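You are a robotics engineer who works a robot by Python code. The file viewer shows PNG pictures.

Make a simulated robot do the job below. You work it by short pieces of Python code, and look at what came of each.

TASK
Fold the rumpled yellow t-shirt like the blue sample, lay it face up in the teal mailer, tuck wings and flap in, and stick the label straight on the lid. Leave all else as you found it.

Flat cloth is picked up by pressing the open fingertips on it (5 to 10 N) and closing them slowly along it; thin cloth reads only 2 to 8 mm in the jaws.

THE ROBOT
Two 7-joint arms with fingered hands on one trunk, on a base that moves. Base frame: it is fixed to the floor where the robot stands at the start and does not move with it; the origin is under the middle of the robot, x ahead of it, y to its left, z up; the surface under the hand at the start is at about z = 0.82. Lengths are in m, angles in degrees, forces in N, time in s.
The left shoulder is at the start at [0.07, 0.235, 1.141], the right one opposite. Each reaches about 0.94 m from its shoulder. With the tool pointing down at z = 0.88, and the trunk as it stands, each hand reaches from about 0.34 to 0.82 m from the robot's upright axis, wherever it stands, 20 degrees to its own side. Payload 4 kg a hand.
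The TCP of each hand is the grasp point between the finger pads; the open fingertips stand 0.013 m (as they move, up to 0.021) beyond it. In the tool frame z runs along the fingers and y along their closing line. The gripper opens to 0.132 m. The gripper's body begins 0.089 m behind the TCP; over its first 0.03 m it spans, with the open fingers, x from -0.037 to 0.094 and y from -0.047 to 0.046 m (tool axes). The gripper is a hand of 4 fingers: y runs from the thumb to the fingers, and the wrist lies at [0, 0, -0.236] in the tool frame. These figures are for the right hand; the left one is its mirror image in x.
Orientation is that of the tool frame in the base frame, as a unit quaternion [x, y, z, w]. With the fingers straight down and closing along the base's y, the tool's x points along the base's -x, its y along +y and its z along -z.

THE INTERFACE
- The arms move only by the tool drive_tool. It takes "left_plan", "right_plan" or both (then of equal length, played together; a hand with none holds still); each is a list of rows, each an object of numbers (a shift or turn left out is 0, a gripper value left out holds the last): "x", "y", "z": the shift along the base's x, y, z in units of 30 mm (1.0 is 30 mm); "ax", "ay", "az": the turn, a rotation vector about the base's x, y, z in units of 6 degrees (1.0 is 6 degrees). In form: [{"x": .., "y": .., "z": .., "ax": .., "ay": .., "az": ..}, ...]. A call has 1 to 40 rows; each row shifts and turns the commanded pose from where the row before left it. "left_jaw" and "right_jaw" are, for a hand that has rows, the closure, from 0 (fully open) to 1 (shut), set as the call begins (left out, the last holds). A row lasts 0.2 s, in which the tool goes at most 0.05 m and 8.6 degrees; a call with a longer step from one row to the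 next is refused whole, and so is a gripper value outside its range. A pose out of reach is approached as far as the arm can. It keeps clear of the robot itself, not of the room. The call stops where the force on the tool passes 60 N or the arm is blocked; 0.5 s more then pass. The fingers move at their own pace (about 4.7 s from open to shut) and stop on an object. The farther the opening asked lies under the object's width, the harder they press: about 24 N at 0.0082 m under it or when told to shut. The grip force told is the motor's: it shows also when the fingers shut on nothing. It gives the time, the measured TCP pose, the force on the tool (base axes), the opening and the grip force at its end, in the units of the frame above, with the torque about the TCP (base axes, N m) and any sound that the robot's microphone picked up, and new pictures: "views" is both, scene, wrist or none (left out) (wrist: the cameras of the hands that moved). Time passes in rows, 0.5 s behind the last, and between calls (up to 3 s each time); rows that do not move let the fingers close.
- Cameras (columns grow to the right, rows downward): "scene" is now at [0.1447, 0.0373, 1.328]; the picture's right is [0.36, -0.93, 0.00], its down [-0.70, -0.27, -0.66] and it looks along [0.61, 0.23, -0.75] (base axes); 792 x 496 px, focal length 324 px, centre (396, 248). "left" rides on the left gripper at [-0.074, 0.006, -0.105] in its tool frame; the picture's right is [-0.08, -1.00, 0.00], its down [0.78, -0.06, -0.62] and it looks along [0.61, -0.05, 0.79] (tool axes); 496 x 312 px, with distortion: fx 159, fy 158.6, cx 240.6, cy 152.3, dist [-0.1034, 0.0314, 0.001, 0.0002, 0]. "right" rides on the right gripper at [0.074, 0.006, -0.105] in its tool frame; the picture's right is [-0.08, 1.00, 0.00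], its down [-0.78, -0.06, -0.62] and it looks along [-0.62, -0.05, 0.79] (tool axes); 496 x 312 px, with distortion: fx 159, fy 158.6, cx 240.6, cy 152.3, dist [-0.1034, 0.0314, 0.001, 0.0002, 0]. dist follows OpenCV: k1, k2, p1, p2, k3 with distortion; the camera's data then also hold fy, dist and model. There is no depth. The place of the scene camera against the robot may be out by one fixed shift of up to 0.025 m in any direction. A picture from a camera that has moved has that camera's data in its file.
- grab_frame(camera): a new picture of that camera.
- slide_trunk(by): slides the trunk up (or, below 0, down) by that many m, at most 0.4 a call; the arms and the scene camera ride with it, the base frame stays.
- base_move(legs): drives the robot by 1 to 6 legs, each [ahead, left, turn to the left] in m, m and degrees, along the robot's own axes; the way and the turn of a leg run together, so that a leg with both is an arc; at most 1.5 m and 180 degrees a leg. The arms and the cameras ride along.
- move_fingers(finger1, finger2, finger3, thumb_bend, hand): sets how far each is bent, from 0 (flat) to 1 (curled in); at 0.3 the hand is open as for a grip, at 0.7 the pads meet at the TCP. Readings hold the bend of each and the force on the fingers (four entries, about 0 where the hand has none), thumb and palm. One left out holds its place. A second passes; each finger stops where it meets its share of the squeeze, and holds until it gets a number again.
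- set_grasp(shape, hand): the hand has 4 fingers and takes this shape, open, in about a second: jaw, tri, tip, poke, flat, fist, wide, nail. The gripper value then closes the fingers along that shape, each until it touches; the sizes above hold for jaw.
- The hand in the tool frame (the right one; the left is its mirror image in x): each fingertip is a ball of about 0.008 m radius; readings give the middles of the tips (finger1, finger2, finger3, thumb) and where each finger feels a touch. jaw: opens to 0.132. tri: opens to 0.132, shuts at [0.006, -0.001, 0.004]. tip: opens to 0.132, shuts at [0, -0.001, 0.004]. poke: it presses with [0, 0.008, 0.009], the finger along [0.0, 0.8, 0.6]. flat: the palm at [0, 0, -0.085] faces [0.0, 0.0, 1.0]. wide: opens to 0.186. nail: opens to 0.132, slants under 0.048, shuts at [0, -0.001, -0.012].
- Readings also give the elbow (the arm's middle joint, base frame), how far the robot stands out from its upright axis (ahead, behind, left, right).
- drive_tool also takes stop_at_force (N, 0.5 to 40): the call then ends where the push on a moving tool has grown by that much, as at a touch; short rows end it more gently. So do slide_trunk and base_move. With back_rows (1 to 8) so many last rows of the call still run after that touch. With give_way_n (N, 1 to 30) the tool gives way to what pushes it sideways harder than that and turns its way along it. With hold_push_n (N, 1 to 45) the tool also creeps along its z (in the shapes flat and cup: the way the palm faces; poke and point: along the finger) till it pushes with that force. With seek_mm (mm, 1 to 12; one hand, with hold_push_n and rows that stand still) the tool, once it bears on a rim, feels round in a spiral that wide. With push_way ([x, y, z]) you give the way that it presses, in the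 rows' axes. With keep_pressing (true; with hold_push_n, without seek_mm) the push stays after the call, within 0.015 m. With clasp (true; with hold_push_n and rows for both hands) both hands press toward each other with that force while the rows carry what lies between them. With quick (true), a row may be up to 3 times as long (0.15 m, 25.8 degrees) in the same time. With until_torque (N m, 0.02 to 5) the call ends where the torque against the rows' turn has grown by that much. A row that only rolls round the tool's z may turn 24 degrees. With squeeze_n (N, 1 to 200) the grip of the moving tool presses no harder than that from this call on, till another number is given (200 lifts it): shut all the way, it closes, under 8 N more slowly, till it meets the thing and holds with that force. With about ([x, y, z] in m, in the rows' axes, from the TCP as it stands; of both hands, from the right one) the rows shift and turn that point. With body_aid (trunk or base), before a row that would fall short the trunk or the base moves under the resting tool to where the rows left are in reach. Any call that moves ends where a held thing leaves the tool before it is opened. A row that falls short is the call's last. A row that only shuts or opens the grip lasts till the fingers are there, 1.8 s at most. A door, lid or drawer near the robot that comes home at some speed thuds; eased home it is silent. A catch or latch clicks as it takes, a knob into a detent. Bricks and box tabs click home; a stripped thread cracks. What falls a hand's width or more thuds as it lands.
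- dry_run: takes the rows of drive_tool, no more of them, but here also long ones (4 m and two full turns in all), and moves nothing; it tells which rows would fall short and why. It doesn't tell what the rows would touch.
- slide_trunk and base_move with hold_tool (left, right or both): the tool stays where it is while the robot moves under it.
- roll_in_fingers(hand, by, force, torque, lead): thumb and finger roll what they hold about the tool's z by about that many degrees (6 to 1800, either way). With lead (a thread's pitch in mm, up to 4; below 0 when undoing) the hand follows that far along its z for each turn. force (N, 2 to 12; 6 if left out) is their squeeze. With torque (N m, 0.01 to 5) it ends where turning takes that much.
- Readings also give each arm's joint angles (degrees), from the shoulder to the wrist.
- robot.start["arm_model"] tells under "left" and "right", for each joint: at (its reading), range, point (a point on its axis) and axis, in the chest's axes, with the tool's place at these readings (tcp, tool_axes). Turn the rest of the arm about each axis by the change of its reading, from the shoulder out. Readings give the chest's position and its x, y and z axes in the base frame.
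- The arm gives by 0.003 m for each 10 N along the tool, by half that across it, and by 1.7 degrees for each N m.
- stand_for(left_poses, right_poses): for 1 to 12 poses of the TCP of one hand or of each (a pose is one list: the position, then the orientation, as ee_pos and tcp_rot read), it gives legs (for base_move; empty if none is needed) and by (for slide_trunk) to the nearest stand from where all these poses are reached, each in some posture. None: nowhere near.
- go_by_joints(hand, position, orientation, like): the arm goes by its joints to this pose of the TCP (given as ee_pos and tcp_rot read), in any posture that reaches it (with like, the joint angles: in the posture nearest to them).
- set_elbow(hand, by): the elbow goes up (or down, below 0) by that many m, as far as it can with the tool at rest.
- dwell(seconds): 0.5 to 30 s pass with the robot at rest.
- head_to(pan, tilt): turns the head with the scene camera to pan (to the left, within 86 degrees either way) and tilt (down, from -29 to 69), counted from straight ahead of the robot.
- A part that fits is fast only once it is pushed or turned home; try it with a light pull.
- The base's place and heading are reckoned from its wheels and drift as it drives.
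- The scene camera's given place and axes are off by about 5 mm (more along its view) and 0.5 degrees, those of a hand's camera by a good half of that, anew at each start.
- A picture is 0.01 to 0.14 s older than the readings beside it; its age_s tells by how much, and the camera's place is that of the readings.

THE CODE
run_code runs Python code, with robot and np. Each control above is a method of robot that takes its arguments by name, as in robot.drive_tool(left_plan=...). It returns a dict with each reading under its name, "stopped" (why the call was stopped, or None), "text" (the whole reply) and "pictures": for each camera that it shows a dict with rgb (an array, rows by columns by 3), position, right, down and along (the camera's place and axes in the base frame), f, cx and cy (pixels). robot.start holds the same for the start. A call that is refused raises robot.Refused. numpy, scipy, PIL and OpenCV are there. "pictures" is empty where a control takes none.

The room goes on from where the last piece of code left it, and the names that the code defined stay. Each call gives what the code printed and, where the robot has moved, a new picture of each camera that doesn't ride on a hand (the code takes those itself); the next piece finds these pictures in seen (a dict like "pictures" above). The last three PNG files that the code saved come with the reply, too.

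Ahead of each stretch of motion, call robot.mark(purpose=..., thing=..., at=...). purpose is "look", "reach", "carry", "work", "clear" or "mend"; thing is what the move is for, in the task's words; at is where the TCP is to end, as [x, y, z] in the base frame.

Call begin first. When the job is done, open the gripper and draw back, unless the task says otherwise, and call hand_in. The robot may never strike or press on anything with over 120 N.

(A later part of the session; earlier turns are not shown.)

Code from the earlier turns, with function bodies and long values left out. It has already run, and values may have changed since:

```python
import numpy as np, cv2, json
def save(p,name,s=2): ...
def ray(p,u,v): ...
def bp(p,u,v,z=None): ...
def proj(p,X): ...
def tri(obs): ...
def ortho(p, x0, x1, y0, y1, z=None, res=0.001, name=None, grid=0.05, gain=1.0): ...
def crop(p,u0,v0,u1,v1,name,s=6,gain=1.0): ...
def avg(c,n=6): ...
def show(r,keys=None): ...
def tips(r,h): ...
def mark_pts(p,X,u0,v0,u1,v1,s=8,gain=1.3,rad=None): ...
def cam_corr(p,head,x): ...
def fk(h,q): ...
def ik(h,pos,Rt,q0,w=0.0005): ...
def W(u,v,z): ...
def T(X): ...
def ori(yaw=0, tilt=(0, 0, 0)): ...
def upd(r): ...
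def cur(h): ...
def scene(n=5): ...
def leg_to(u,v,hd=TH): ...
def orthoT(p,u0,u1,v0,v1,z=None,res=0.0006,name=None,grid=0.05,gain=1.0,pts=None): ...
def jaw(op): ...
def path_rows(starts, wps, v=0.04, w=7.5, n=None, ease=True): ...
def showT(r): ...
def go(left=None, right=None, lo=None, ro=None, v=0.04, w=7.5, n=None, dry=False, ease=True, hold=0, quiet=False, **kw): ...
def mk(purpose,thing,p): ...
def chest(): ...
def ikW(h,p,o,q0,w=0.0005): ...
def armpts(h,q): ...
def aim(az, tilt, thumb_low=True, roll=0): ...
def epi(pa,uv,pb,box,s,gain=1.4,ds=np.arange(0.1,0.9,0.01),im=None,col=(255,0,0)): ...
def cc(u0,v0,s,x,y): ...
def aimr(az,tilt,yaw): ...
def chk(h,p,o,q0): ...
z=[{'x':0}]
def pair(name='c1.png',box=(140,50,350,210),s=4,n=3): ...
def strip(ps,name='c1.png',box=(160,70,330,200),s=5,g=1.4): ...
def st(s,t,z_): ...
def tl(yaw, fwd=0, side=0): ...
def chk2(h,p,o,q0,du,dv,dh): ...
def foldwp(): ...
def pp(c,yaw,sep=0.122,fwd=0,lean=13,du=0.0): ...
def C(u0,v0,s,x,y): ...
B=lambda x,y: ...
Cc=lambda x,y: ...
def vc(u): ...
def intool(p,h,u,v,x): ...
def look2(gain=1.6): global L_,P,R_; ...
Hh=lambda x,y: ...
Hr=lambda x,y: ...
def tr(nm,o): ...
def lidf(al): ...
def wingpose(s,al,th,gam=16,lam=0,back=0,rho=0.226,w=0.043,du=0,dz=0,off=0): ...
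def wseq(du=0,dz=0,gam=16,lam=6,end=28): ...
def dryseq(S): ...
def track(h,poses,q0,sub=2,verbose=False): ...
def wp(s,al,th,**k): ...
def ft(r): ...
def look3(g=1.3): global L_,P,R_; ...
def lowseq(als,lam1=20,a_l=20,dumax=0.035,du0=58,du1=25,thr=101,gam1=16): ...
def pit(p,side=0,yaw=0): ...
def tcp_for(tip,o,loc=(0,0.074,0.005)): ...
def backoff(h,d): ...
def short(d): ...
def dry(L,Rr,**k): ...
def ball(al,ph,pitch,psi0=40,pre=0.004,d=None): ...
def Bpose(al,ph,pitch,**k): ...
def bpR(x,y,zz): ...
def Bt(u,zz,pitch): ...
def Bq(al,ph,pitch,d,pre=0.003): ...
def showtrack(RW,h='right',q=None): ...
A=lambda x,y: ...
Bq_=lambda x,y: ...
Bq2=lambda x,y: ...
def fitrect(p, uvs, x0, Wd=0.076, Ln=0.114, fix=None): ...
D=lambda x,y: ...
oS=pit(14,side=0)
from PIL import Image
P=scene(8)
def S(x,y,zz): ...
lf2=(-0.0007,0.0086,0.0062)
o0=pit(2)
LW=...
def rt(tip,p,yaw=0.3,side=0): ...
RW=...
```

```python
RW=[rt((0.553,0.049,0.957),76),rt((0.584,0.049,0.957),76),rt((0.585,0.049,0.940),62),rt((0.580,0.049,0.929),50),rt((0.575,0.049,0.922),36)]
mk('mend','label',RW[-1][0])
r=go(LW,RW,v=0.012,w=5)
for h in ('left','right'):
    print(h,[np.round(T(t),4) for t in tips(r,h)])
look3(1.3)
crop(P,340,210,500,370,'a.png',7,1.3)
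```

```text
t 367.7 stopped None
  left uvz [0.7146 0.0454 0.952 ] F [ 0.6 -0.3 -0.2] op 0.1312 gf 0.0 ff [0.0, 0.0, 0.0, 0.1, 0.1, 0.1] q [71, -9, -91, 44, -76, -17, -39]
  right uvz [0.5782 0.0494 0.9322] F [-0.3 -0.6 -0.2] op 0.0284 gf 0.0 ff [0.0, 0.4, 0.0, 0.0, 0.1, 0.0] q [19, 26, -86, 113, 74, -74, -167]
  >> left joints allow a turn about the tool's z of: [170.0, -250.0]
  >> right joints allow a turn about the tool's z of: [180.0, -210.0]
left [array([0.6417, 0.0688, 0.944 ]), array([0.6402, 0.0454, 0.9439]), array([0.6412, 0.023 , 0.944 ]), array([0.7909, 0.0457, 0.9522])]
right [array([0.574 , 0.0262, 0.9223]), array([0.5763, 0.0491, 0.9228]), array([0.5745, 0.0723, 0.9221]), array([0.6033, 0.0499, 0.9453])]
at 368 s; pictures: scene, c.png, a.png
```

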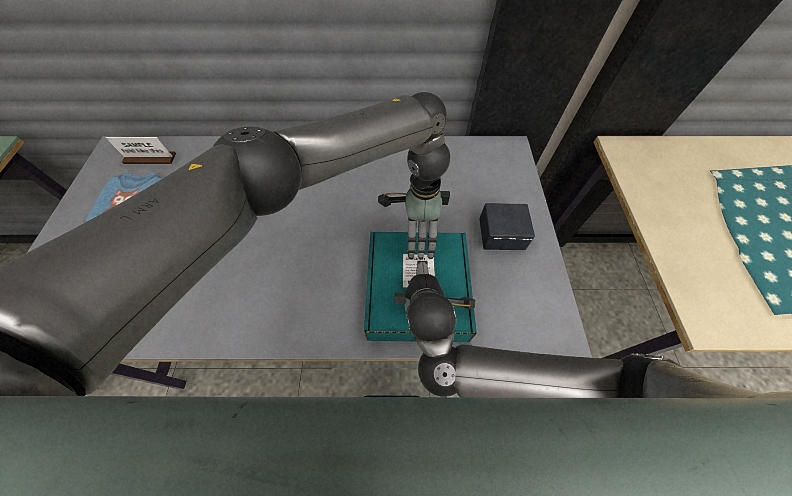

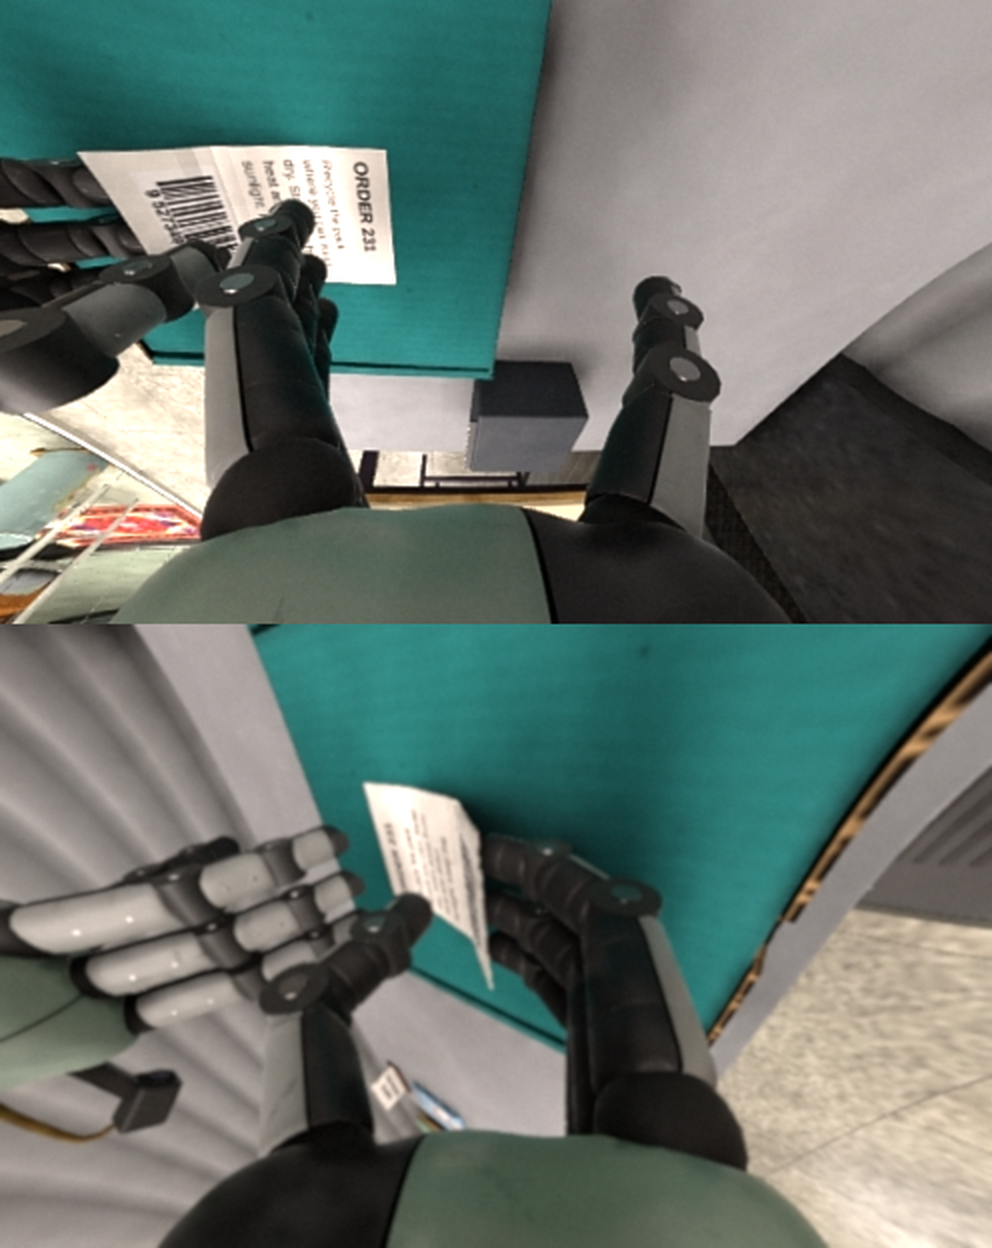

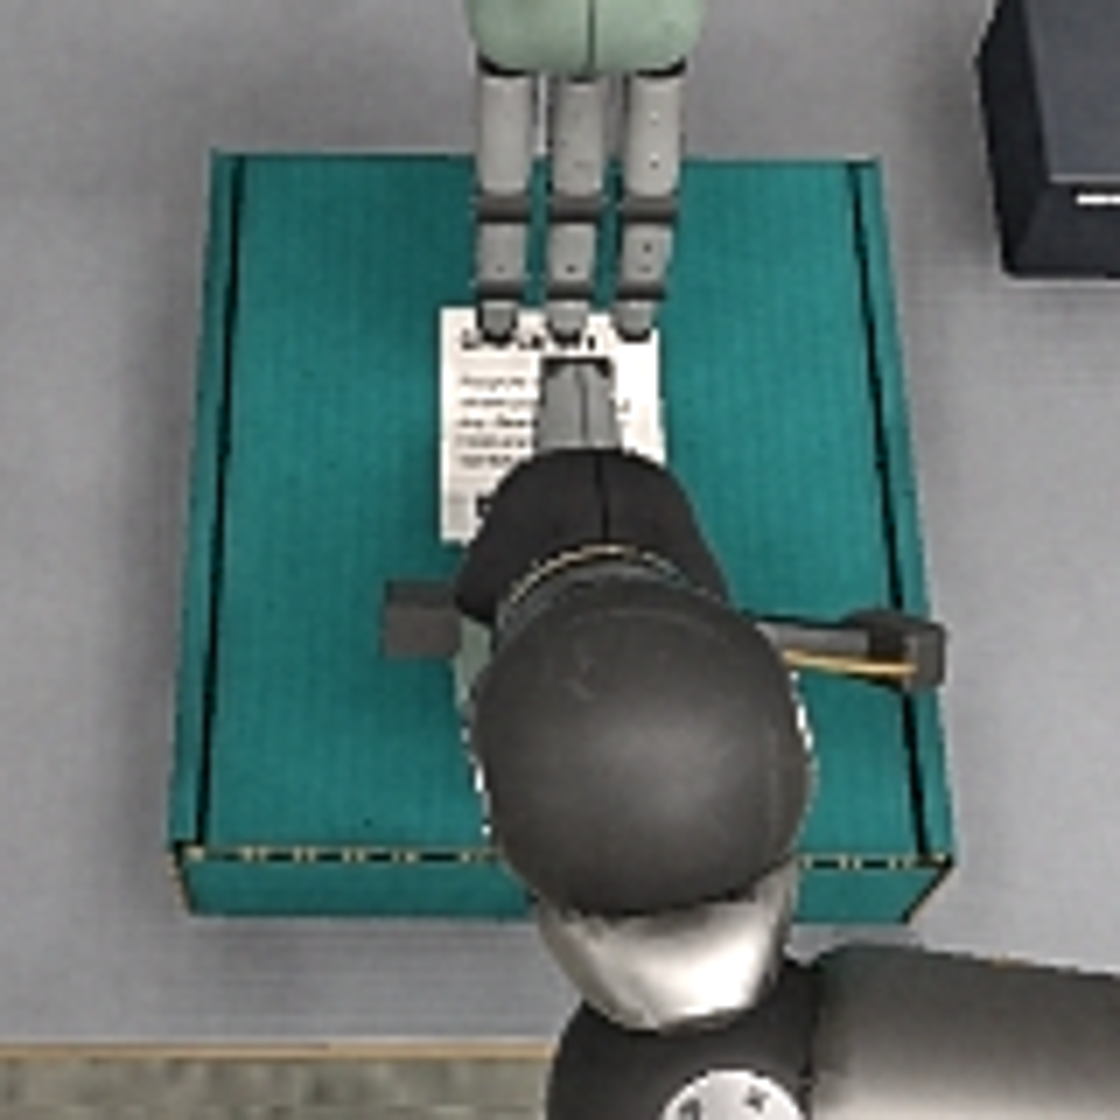

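```python
P=scene(8); L_=avg('left',6); R_=avg('right',6)
print(np.round([S(440,308,0.899),S(656,310,0.899),S(441,470,0.903),S(666,455,0.903)],4))
# left camera: label far corners, hinge, mailer edges
def Lc(x,y,zz=0.899): return T(bp(L_,x/2-0.5,y/2-0.5,zz))
A,B=Lc(386,150),Lc(396,283); print('far corners',A.round(4),B.round(4),np.linalg.norm(A-B), 'yaw',np.degrees(np.arctan2(-(A[0]-B[0]),A[1]-B[1])))
E1,E2=Lc(550,5),Lc(494,378); print('mailer back edge',E1.round(4),E2.round(4),'yaw',np.degrees(np.arctan2(-(E1[0]-E2[0]),E1[1]-E2[1])))
for zz in (0.899,0.903,0.907,0.911): print(zz,Lc(207,146,zz).round(4))
def Rc(x,y,zz=0.899): return T(bp(R_,x/2-0.5,(y-624)/2-0.5,zz))
print('right cam',Rc(364,782).round(4),[Rc(459,801,zz).round(4) for zz in (0.899,0.903,0.907,0.911)])
Image.fromarray(np.clip(L_['rgb'][60:180,20:220],0,255).astype('uint8')).resize((1400,840),Image.BICUBIC).save('b.png')
Image.fromarray(np.clip(R_['rgb'][60:200,120:300]*1.3,0,255).astype('uint8')).resize((1260,980),Image.BICUBIC).save('d.png')
```

```text
[[0.6731 0.0866 0.899 ]
 [0.6741 0.0083 0.899 ]
 [0.6069 0.0857 0.903 ]
 [0.6144 0.0075 0.903 ]]
far corners [0.6684 0.0867 0.899 ] [0.6674 0.0111 0.899 ] 0.07569675262373272 yaw -0.8203121276892974
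mailer back edge [0.7352 0.1451 0.899 ] [ 0.7357 -0.0759  0.899 ] yaw 0.10616359474762621
0.899 [0.5837 0.0858 0.899 ]
0.903 [0.5867 0.0867 0.903 ]
0.907 [0.5898 0.0876 0.907 ]
0.911 [0.5928 0.0885 0.911 ]
right cam [0.6853 0.0123 0.899 ] [array([0.6134, 0.017 , 0.899 ]), array([0.6099, 0.0155, 0.903 ]), array([0.6064, 0.0141, 0.907 ]), array([0.6029, 0.0126, 0.911 ])]
at 368 s; pictures: b.png, d.png
```

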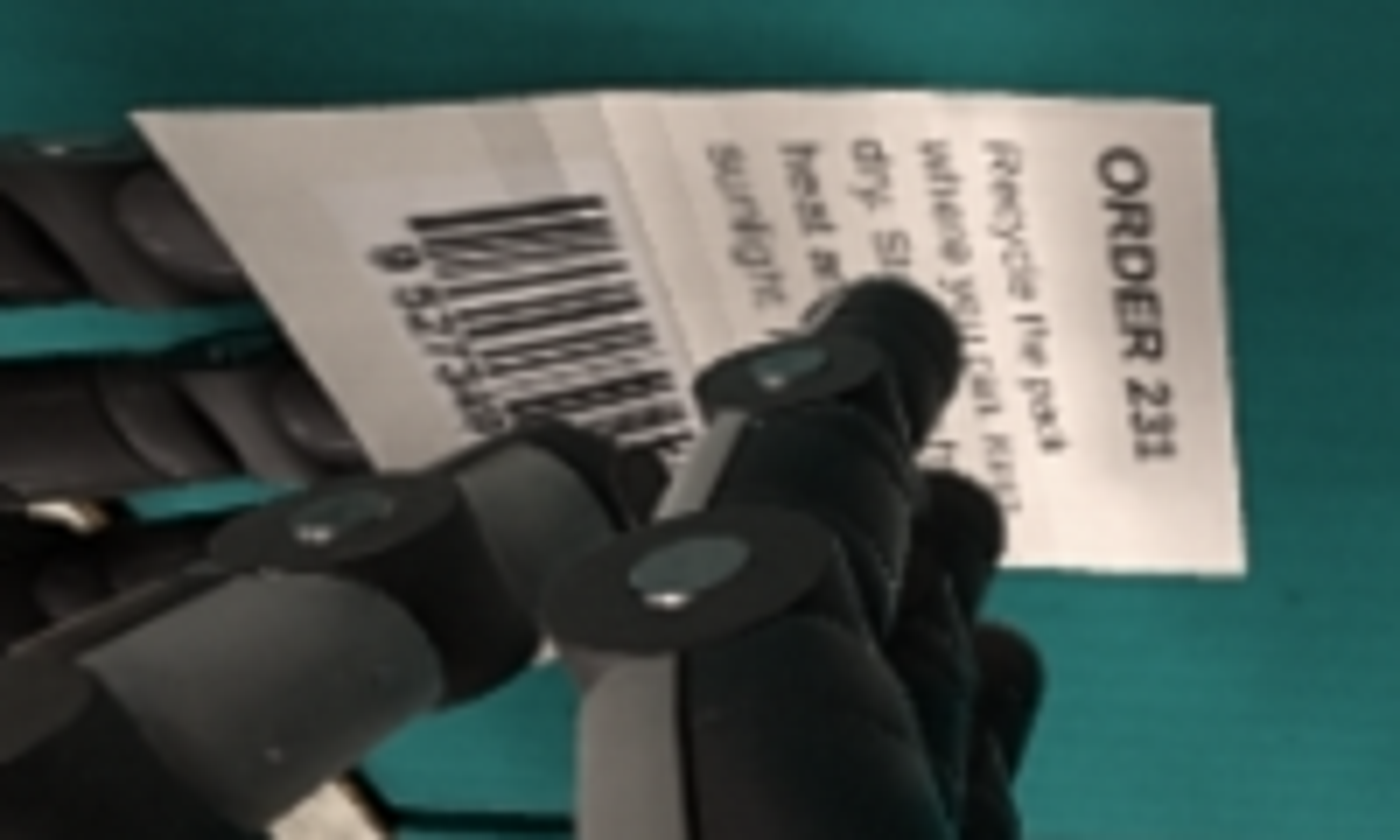

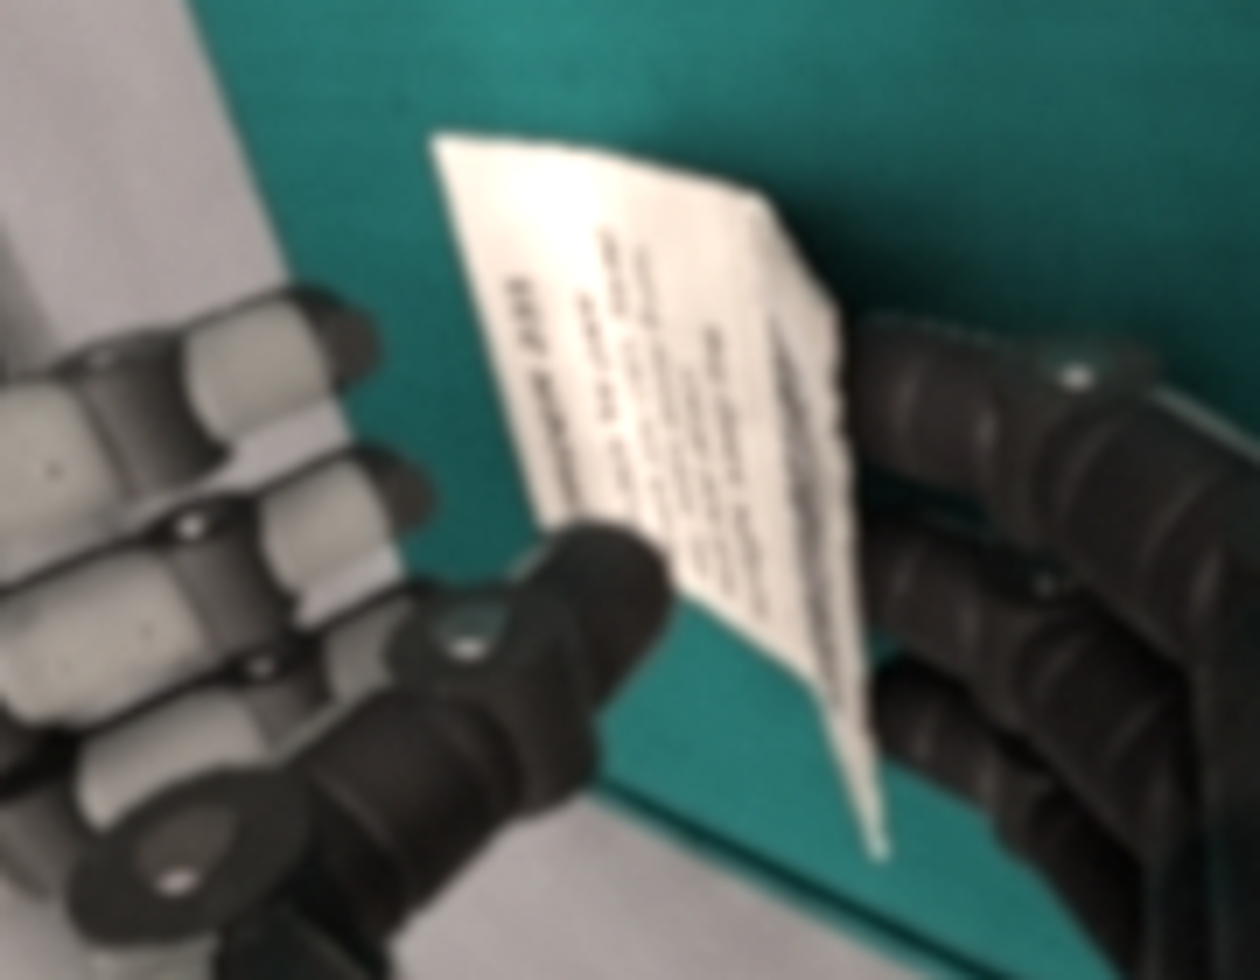

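```python
def lt(u,zz,v=0.048,o=None):
    o=o0 if o is None else o
    return (tcp_for((u,v,zz),o),o)
mk('work','label',lt(0.649,0.906)[0])
r=go([lt(0.649,0.913)],[rt((0.574,0.049,0.917),36)],v=0.012)
r=upd(robot.drive_tool(left_plan=z*8,hold_push_n=12,push_way=[0,0,-1])); showT(r)
print([np.round(T(t),4) for t in tips(r,'left')])
look3(1.3)
crop(P,340,210,500,370,'a.png',7,1.3)
```

```text
t 369.8 stopped None
  left uvz [0.723  0.0487 0.9202] F [ 0.2 -0.6 -0.1] op 0.1312 gf 0.1 ff [0.0, 0.0, 0.0, 0.0, 0.0, 0.1] q [68, -12, -93, 35, -72, -14, -45]
  right uvz [0.5779 0.048  0.9272] F [-0.3  0.1 -0.2] op 0.0284 gf 0.7 ff [0.0, 0.5, 0.0, 0.0, 0.0, 0.0] q [24, 29, -90, 113, 67, -76, -156]
  >> left joints allow a turn about the tool's z of: [170.0, -270.0]
  >> right joints allow a turn about the tool's z of: [200.0, -210.0]
t 371.6 stopped None
  left uvz [0.7216 0.0483 0.911 ] F [ 4.1 -1.1 10.2] op 0.1312 gf 0.1 ff [5.1, 3.1, 2.0, 0.0, 0.0, 0.1] q [68, -15, -94, 28, -71, -12, -48]
  right uvz [0.5775 0.048  0.9272] F [-0.3  0.4 -0.1] op 0.0284 gf 0.7 ff [0.0, 0.3, 0.1, 0.0, 0.0, 0.1] q [23, 29, -90, 113, 67, -76, -156]
  >> left joints allow a turn about the tool's z of: [160.0, -280.0]
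[array([0.6484, 0.0713, 0.9047]), array([0.647 , 0.0479, 0.9049]), array([0.6481, 0.0255, 0.905 ]), array([0.7978, 0.0489, 0.9092])]
at 372 s; pictures: scene, c.png, a.png
```

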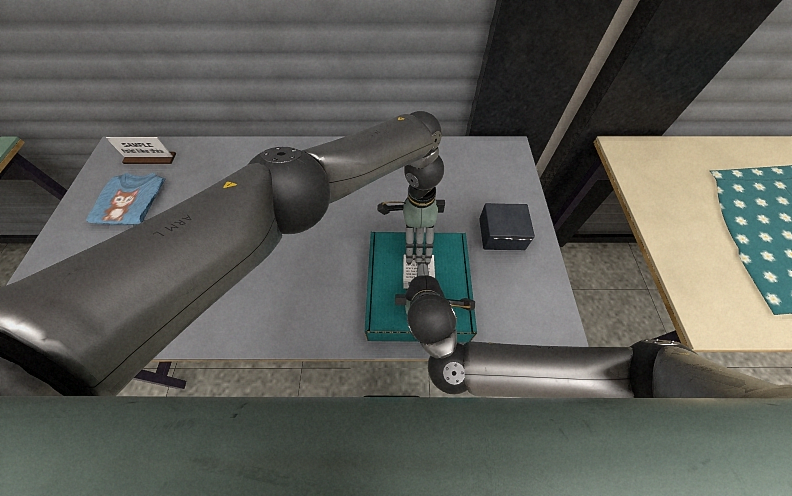

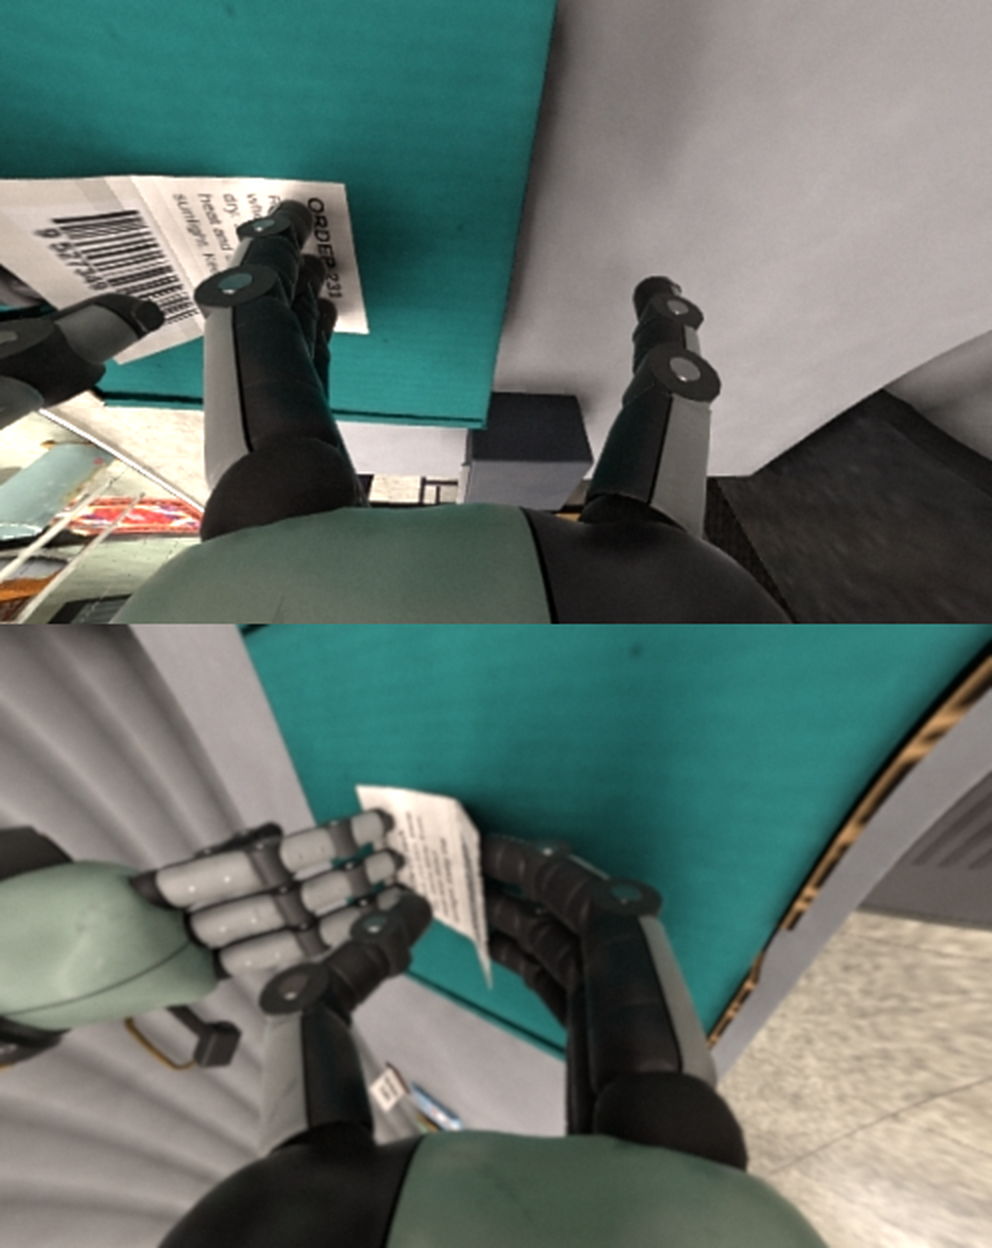

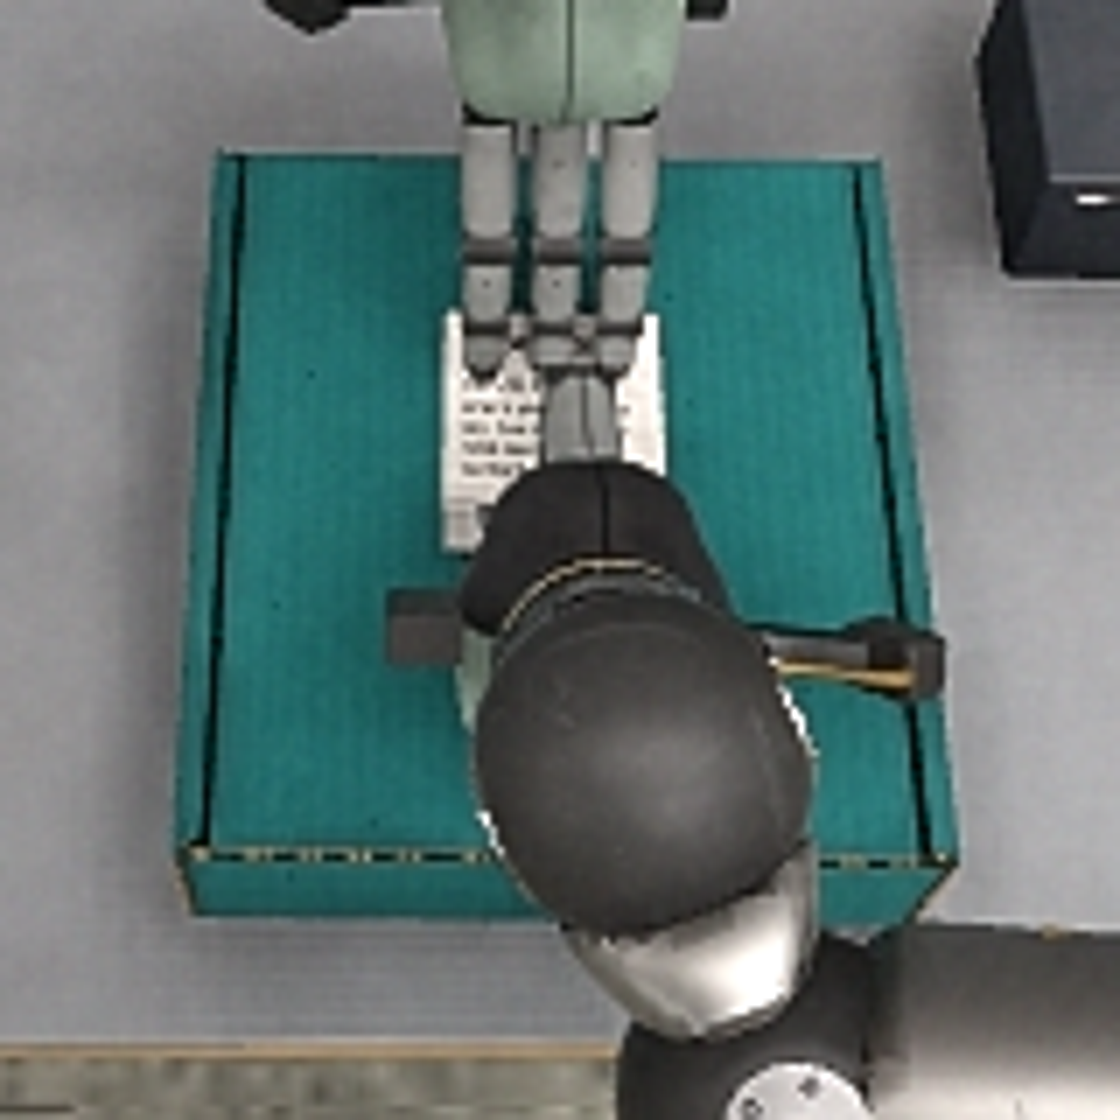

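```python
mk('work','label',lt(0.617,0.906)[0])
r=go([lt(0.645,0.917),lt(0.621,0.919),lt(0.618,0.912)],[rt((0.574,0.049,0.9165),36),rt((0.574,0.049,0.915),36),rt((0.574,0.049,0.914),36)],v=0.010)
r=upd(robot.drive_tool(left_plan=z*9,hold_push_n=12,push_way=[0,0,-1],keep_pressing=True)); showT(r)
print([np.round(T(t),4) for t in tips(r,'left')])
look3(1.3)
crop(P,340,210,500,370,'a.png',7,1.3)
```

```text
t 374.0 stopped None
  left uvz [0.6922 0.0483 0.9144] F [0.4 0.2 2.3] op 0.1312 gf 0.1 ff [0.9, 0.9, 0.4, 0.0, 0.0, 0.0] q [66, -7, -92, 49, -73, -20, -37]
  right uvz [0.5773 0.0481 0.9243] F [ 0.5  0.1 -0.8] op 0.0284 gf 0.3 ff [0.0, 0.3, 0.0, 0.0, 0.0, 0.0] q [27, 30, -94, 113, 61, -77, -147]
  >> left joints allow a turn about the tool's z of: [170.0, -260.0]
  >> right joints allow a turn about the tool's z of: [210.0, -200.0]
t 375.9 stopped None
  left uvz [0.6925 0.0482 0.9116] F [ 1.7  0.4 13.2] op 0.131 gf 0.2 ff [4.8, 1.7, 7.0, 0.0, 0.0, 0.1] q [66, -8, -92, 46, -73, -18, -39]
  right uvz [0.5765 0.0479 0.9244] F [-0.3  0.1 -0.2] op 0.0313 gf 0.0 ff [0.0, 0.0, 0.0, 0.1, 0.0, 0.0] q [27, 30, -94, 113, 61, -77, -147]
  >> left joints allow a turn about the tool's z of: [170.0, -270.0]
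[array([0.6175, 0.071 , 0.9043]), array([0.618 , 0.0483, 0.9043]), array([0.6172, 0.025 , 0.9048]), array([0.7687, 0.0484, 0.9111])]
at 376 s; pictures: scene, c.png, a.png
```

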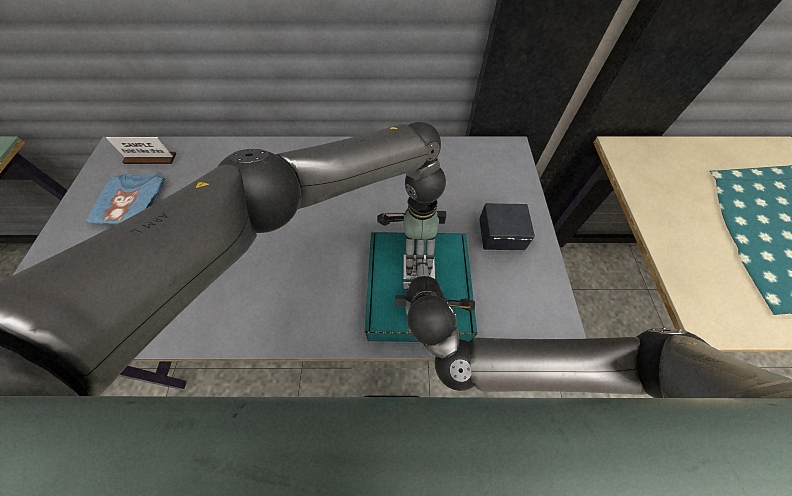

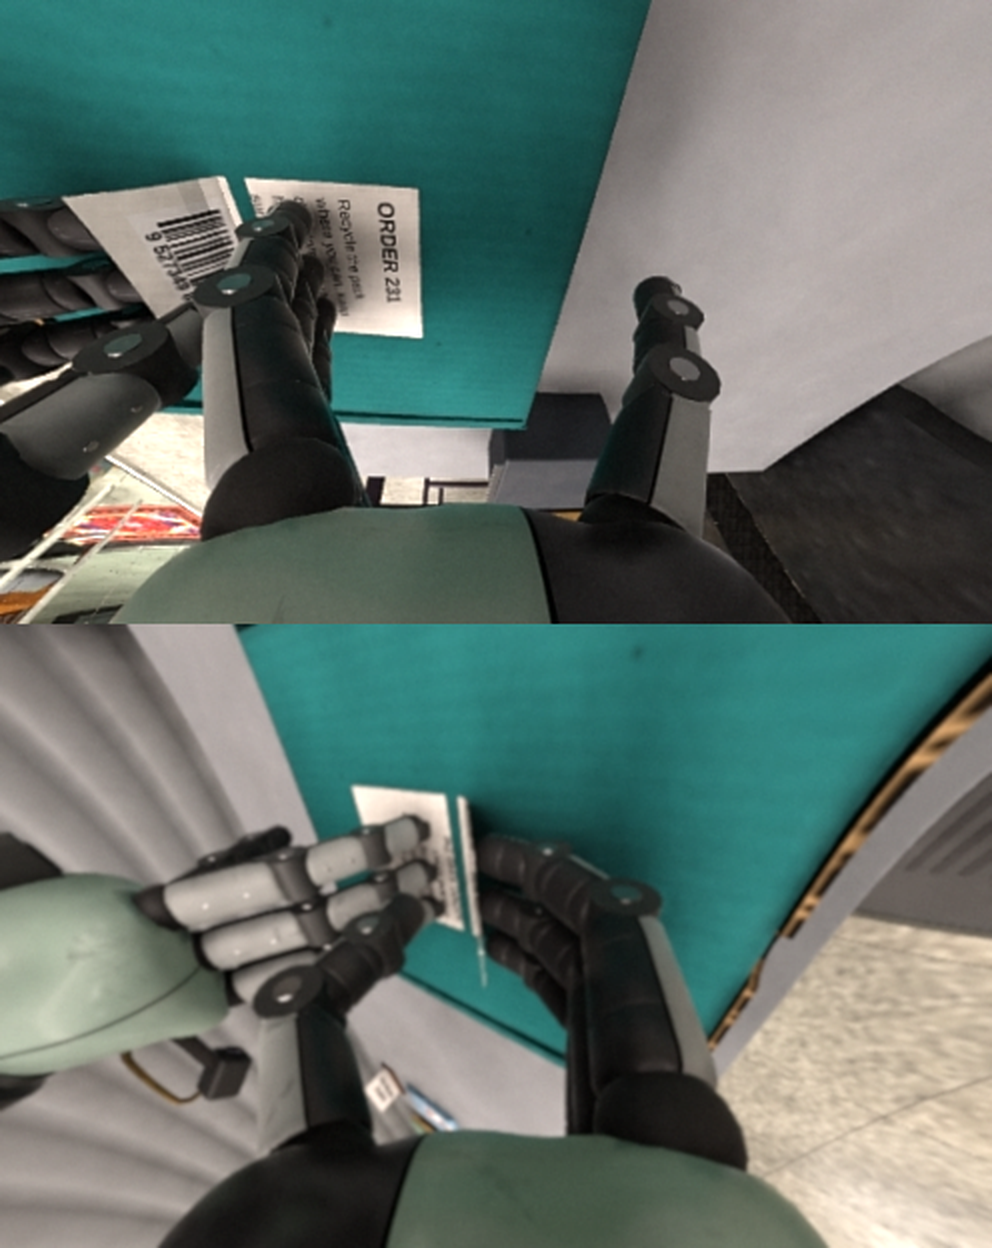

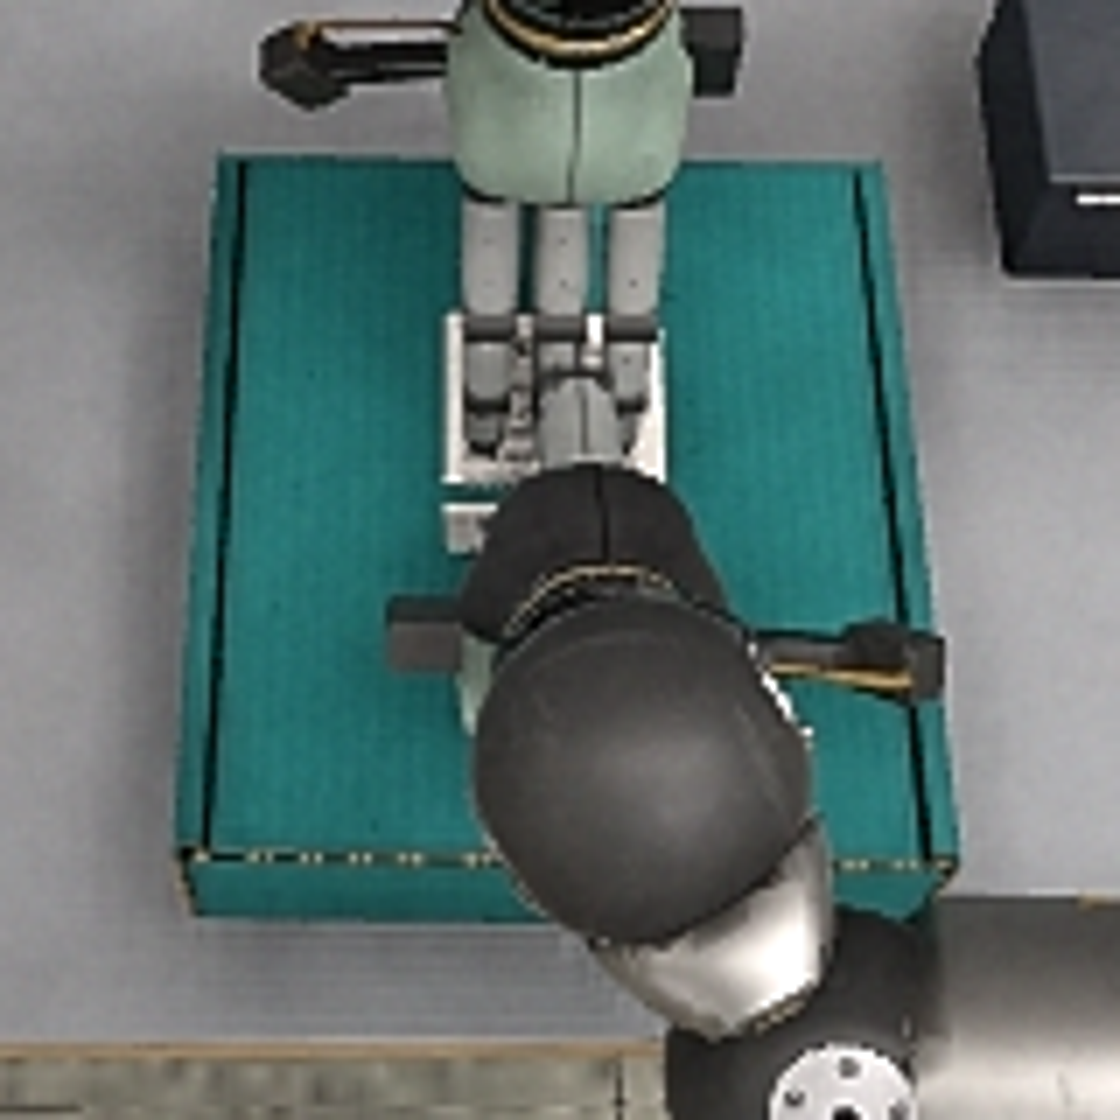

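```python
RW=[rt((0.545,0.049,0.917),36)]
print(dry(None,RW+[rt((0.50,0.02,0.95),38),rt((0.45,-0.12,1.0),40)],v=0.02))
mk('clear','label',RW[-1][0])
r=go(None,RW,v=0.004,ease=False,stop_at_force=3)
look3(1.3)
crop(P,340,210,500,370,'a.png',7,1.3)
```

```text
['right hand would fall short: row 13, 14, 15, 16 (row 13: joint 4 at its end (1 is at the shoulder); short by 0.005 m and 0.0 degrees; the last pose is in reach with the trunk moved by -0.55 m; with body_aid the robot looks for a place from which the rows are in reach)']
False
t 377.9 stopped None
  left uvz [0.6916 0.0479 0.9119] F [ 0.8 -0.2 11.6] op 0.1315 gf 0.0 ff [5.1, 4.2, 2.1, 0.1, 0.0, 0.1] q [66, -9, -92, 45, -73, -18, -39]
  right uvz [0.5492 0.0482 0.9268] F [-0.1  0.  -0.1] op 0.0313 gf 0.0 ff [0.0, 0.1, 0.0, 0.0, 0.1, 0.0] q [42, 29, -116, 116, 68, -82, -135]
  >> right joints allow a turn about the tool's z of: [360.0, -170.0]
at 378 s; pictures: scene, c.png, a.png
```

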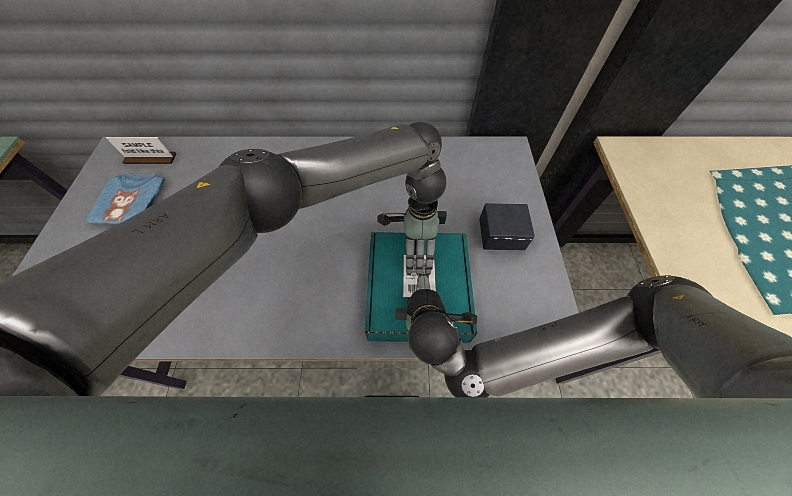

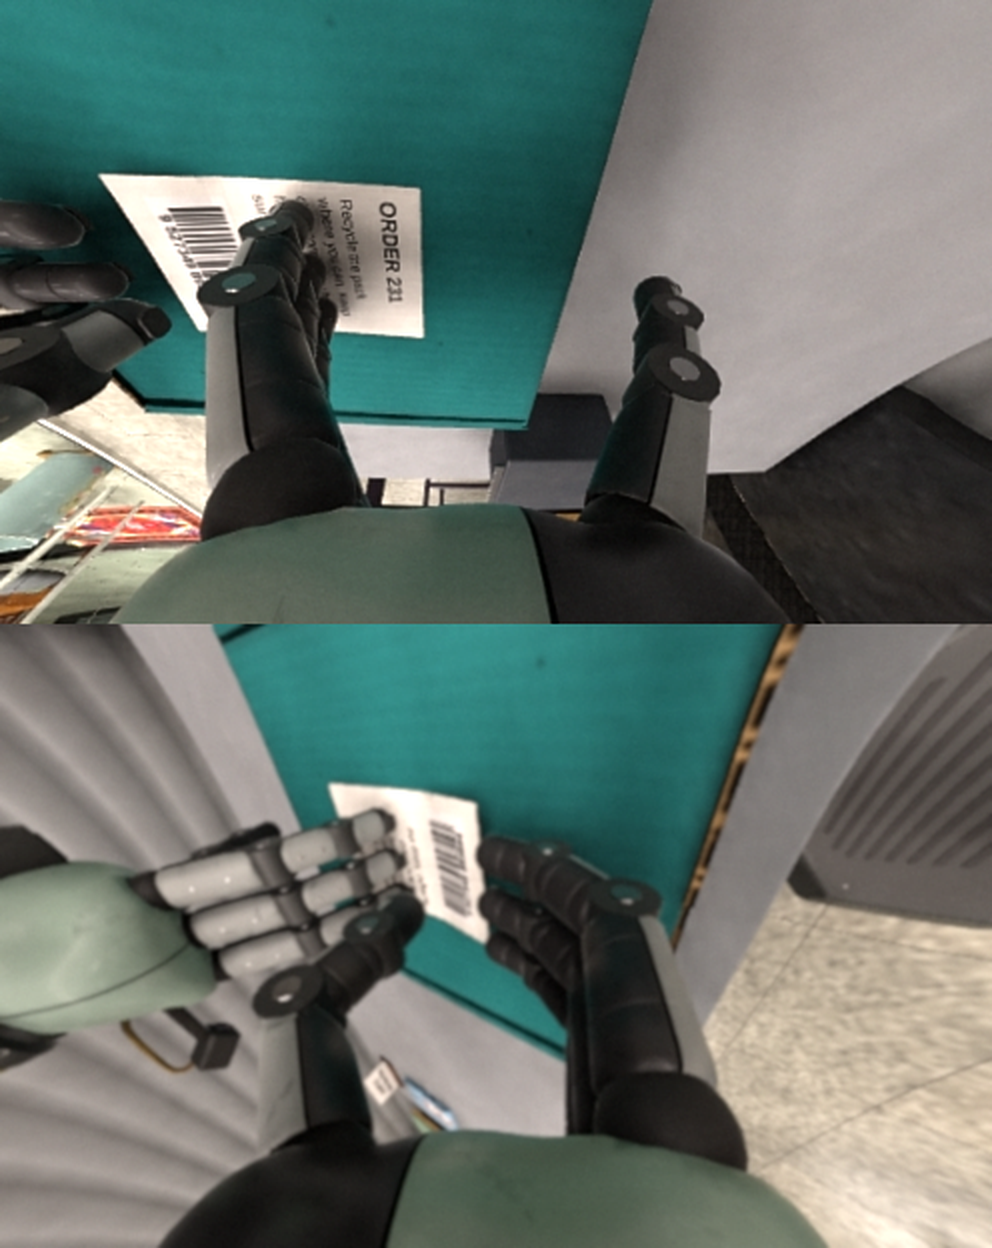

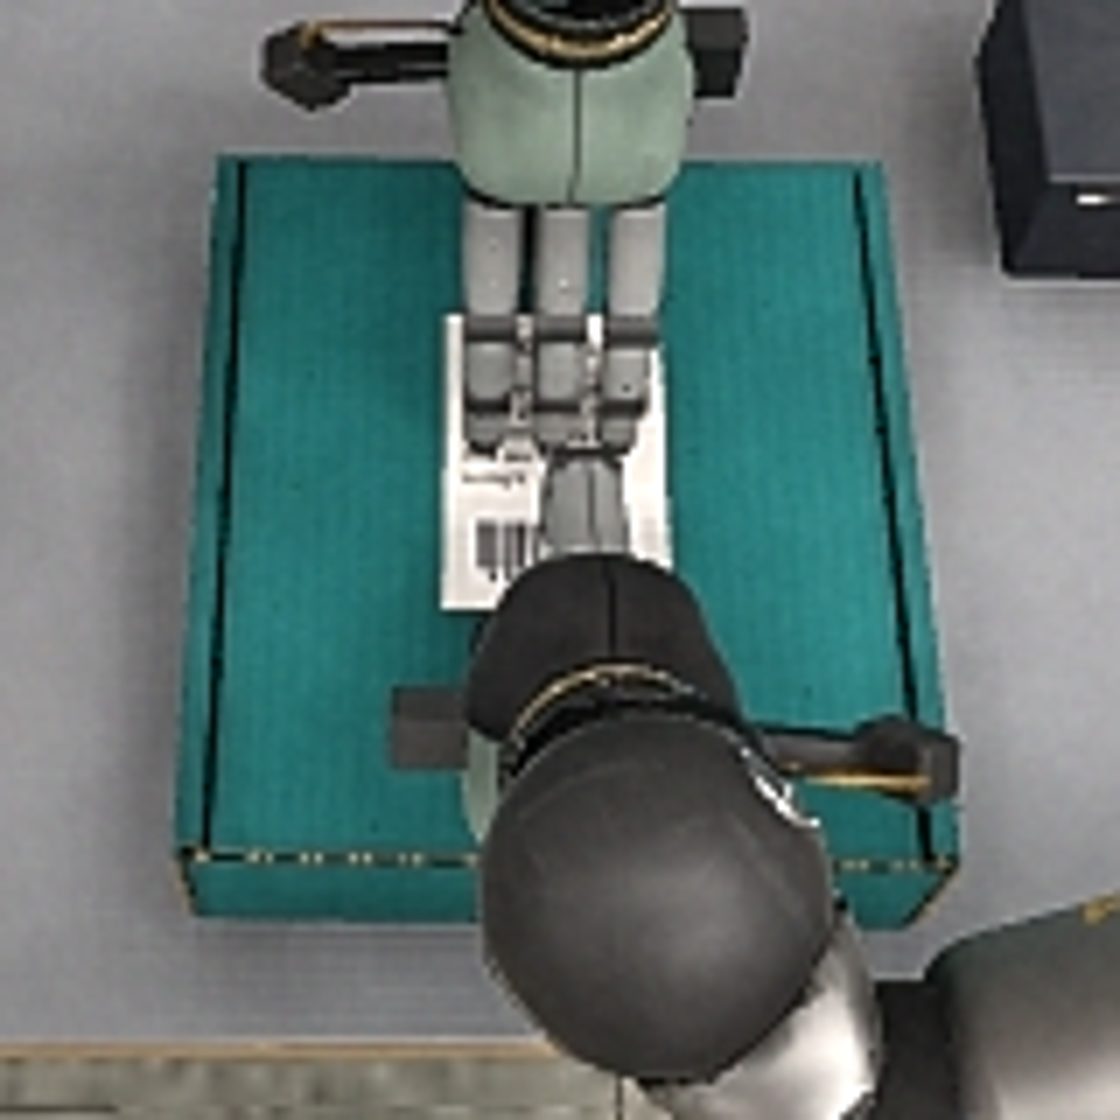

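```python
o8=pit(8)
RW=[rt((0.535,0.035,0.965),34),rt((0.535,-0.09,1.01),28),rt((0.52,-0.22,1.04),22)]
LW=[lt(0.618,0.920),lt(0.600,0.932,o=pit(5)),lt(0.566,0.925,o=o8)]
ok=dry(LW,RW,v=0.04)
showtrack(RW)
```

```text
["right hand would fall short: row 8, 9, 10, 11 (row 8: the arm would meet the robot's body; short by 0.032 m and 1.0 degrees; another posture of the arm reaches the last pose; with body_aid the robot looks for a place from which the rows are in reach)"]
right [0.549 0.048 0.927] [  40   30 -113  115   66  -81 -136] 0.0 0.0 elb [ 0.41 -0.27  1.19]
right [0.539 0.034 0.975] [  53   31 -123  126   67  -91 -128] 0.0 0.0 elb [ 0.46 -0.27  1.24]
right [ 0.54  -0.091  1.02 ] [ -19   30  -27  140   29  -86 -169] 0.0 0.2 elb [ 0.15 -0.29  1.14]
right [ 0.526 -0.221  1.049] [ -13  -20   31  141  -45  -97 -169] 0.015 10.2 elb [ 0.17 -0.02  1.11]
at 378 s; pictures: scene
```

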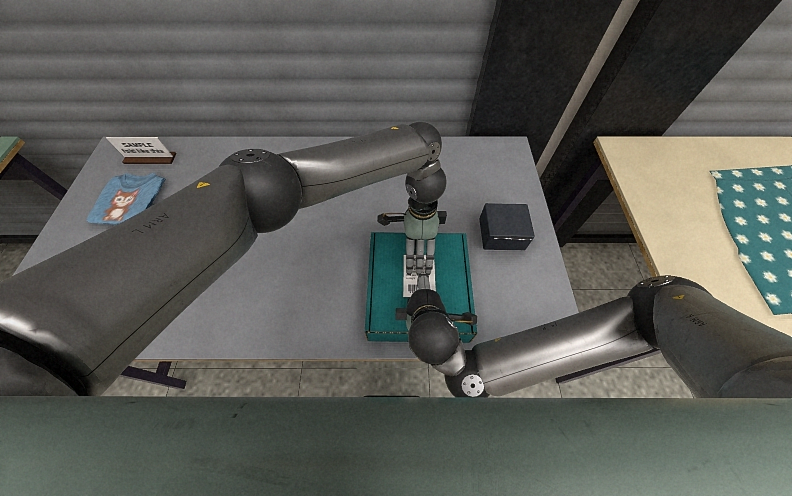

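```python
cands={
 'a':[rt((0.54,0.03,0.955),30),rt((0.55,-0.08,0.985),15,yaw=15),rt((0.55,-0.19,1.0),5,yaw=30)],
 'b':[rt((0.54,0.03,0.955),30),rt((0.55,-0.08,0.985),15,yaw=-15),rt((0.55,-0.19,1.0),5,yaw=-30)],
 'c':[rt((0.54,0.03,0.955),30),rt((0.55,-0.08,0.985),15,yaw=0),rt((0.56,-0.19,1.0),5,yaw=0)],
}
for k,RW in cands.items():
    print(k,dry(LW,RW,v=0.04)); showtrack(RW)
```

```text
["right hand would fall short: row 5, 6, 7, 8, 9 (row 5: the arm would meet the robot's body; short by 0.012 m and 2.0 degrees; another posture of the arm reaches the last pose; with body_aid the robot looks for a place from which the rows are in reach)"]
a False
right [0.549 0.048 0.927] [  40   30 -113  115   66  -81 -136] 0.0 0.0 elb [ 0.41 -0.27  1.19]
right [0.544 0.029 0.965] [  34   34 -100  124   64  -89 -146] 0.0 0.0 elb [ 0.39 -0.29  1.19]
right [ 0.557 -0.079  0.993] [ -12  -20   15  129  -48 -102 -169] 0.002 1.7 elb [ 0.18 -0.01  1.12]
right [ 0.557 -0.187  1.007] [   1  -20   31  121  -73 -112 -169] 0.027 15.0 elb [ 0.25 -0.02  1.11]
['every row is in reach']
b True
right [0.549 0.048 0.927] [  40   30 -113  115   66  -81 -136] 0.0 0.0 elb [ 0.41 -0.27  1.19]
right [0.544 0.029 0.965] [  34   34 -100  124   64  -89 -146] 0.0 0.0 elb [ 0.39 -0.29  1.19]
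right [ 0.556 -0.082  0.993] [  13   38  -57  127   67 -107 -169] 0.0 0.0 elb [ 0.3  -0.31  1.16]
right [ 0.557 -0.195  1.007] [  -8    1   10  126    2 -112 -160] 0.003 1.8 elb [ 0.2  -0.14  1.1 ]
["right hand would fall short: row 8, 9, 10 (row 8: the arm would meet the robot's body; short by 0.033 m and 3.0 degrees; another posture of the arm reaches the last pose; with body_aid the robot looks for a place from which the rows are in reach)"]
c False
right [0.549 0.048 0.927] [  40   30 -113  115   66  -81 -136] 0.0 0.0 elb [ 0.41 -0.27  1.19]
right [0.544 0.029 0.965] [  34   34 -100  124   64  -89 -146] 0.0 0.0 elb [ 0.39 -0.29  1.19]
right [ 0.557 -0.081  0.993] [ -14    7  -11  130    2 -100 -169] 0.0 0.0 elb [ 0.17 -0.16  1.1 ]
right [ 0.568 -0.191  1.007] [   2  -20   33  123  -48 -112 -169] 0.009 4.5 elb [ 0.26 -0.02  1.11]
at 378 s; pictures: scene
```

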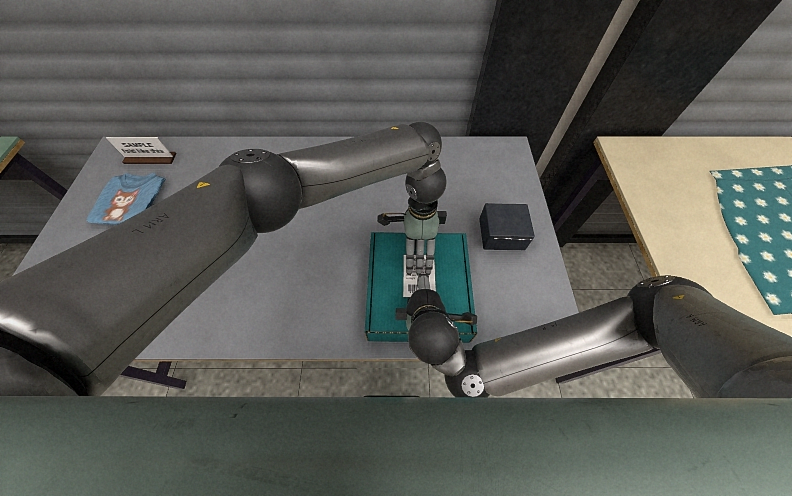

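```python
RW=[rt((0.538,0.03,0.958),32),rt((0.545,-0.08,0.99),17,yaw=-22),rt((0.545,-0.20,1.01),6,yaw=-50)]
LW=[lt(0.619,0.922),lt(0.613,0.934,o=pit(5)),lt(0.566,0.927,o=o8)]
if dry(LW,RW,v=0.035):
    mk('clear','label',RW[-1][0])
    r=go(LW,RW,ro=0.132,v=0.035)
    print([np.round(T(t),4) for t in tips(r,'left')])
    mk('work','label',lt(0.566,0.905,o=o8)[0])
    r=go([lt(0.5645,0.911,o=o8)],None,v=0.010,quiet=True)
    r=upd(robot.drive_tool(left_plan=z*7,hold_push_n=12,push_way=[0,0,-1])); showT(r)
    print([np.round(T(t),4) for t in tips(r,'left')])
    look3(1.3)
    crop(P,340,210,500,370,'a.png',7,1.3)
```

```text
['right hand would fall short: row 11, 12 (row 11: joint 6 at its end (1 is at the shoulder); short by 0.006 m and 2.0 degrees; another posture of the arm reaches the last pose; with body_aid the robot looks for a place from which the rows are in reach)']
at 378 s; pictures: scene
```

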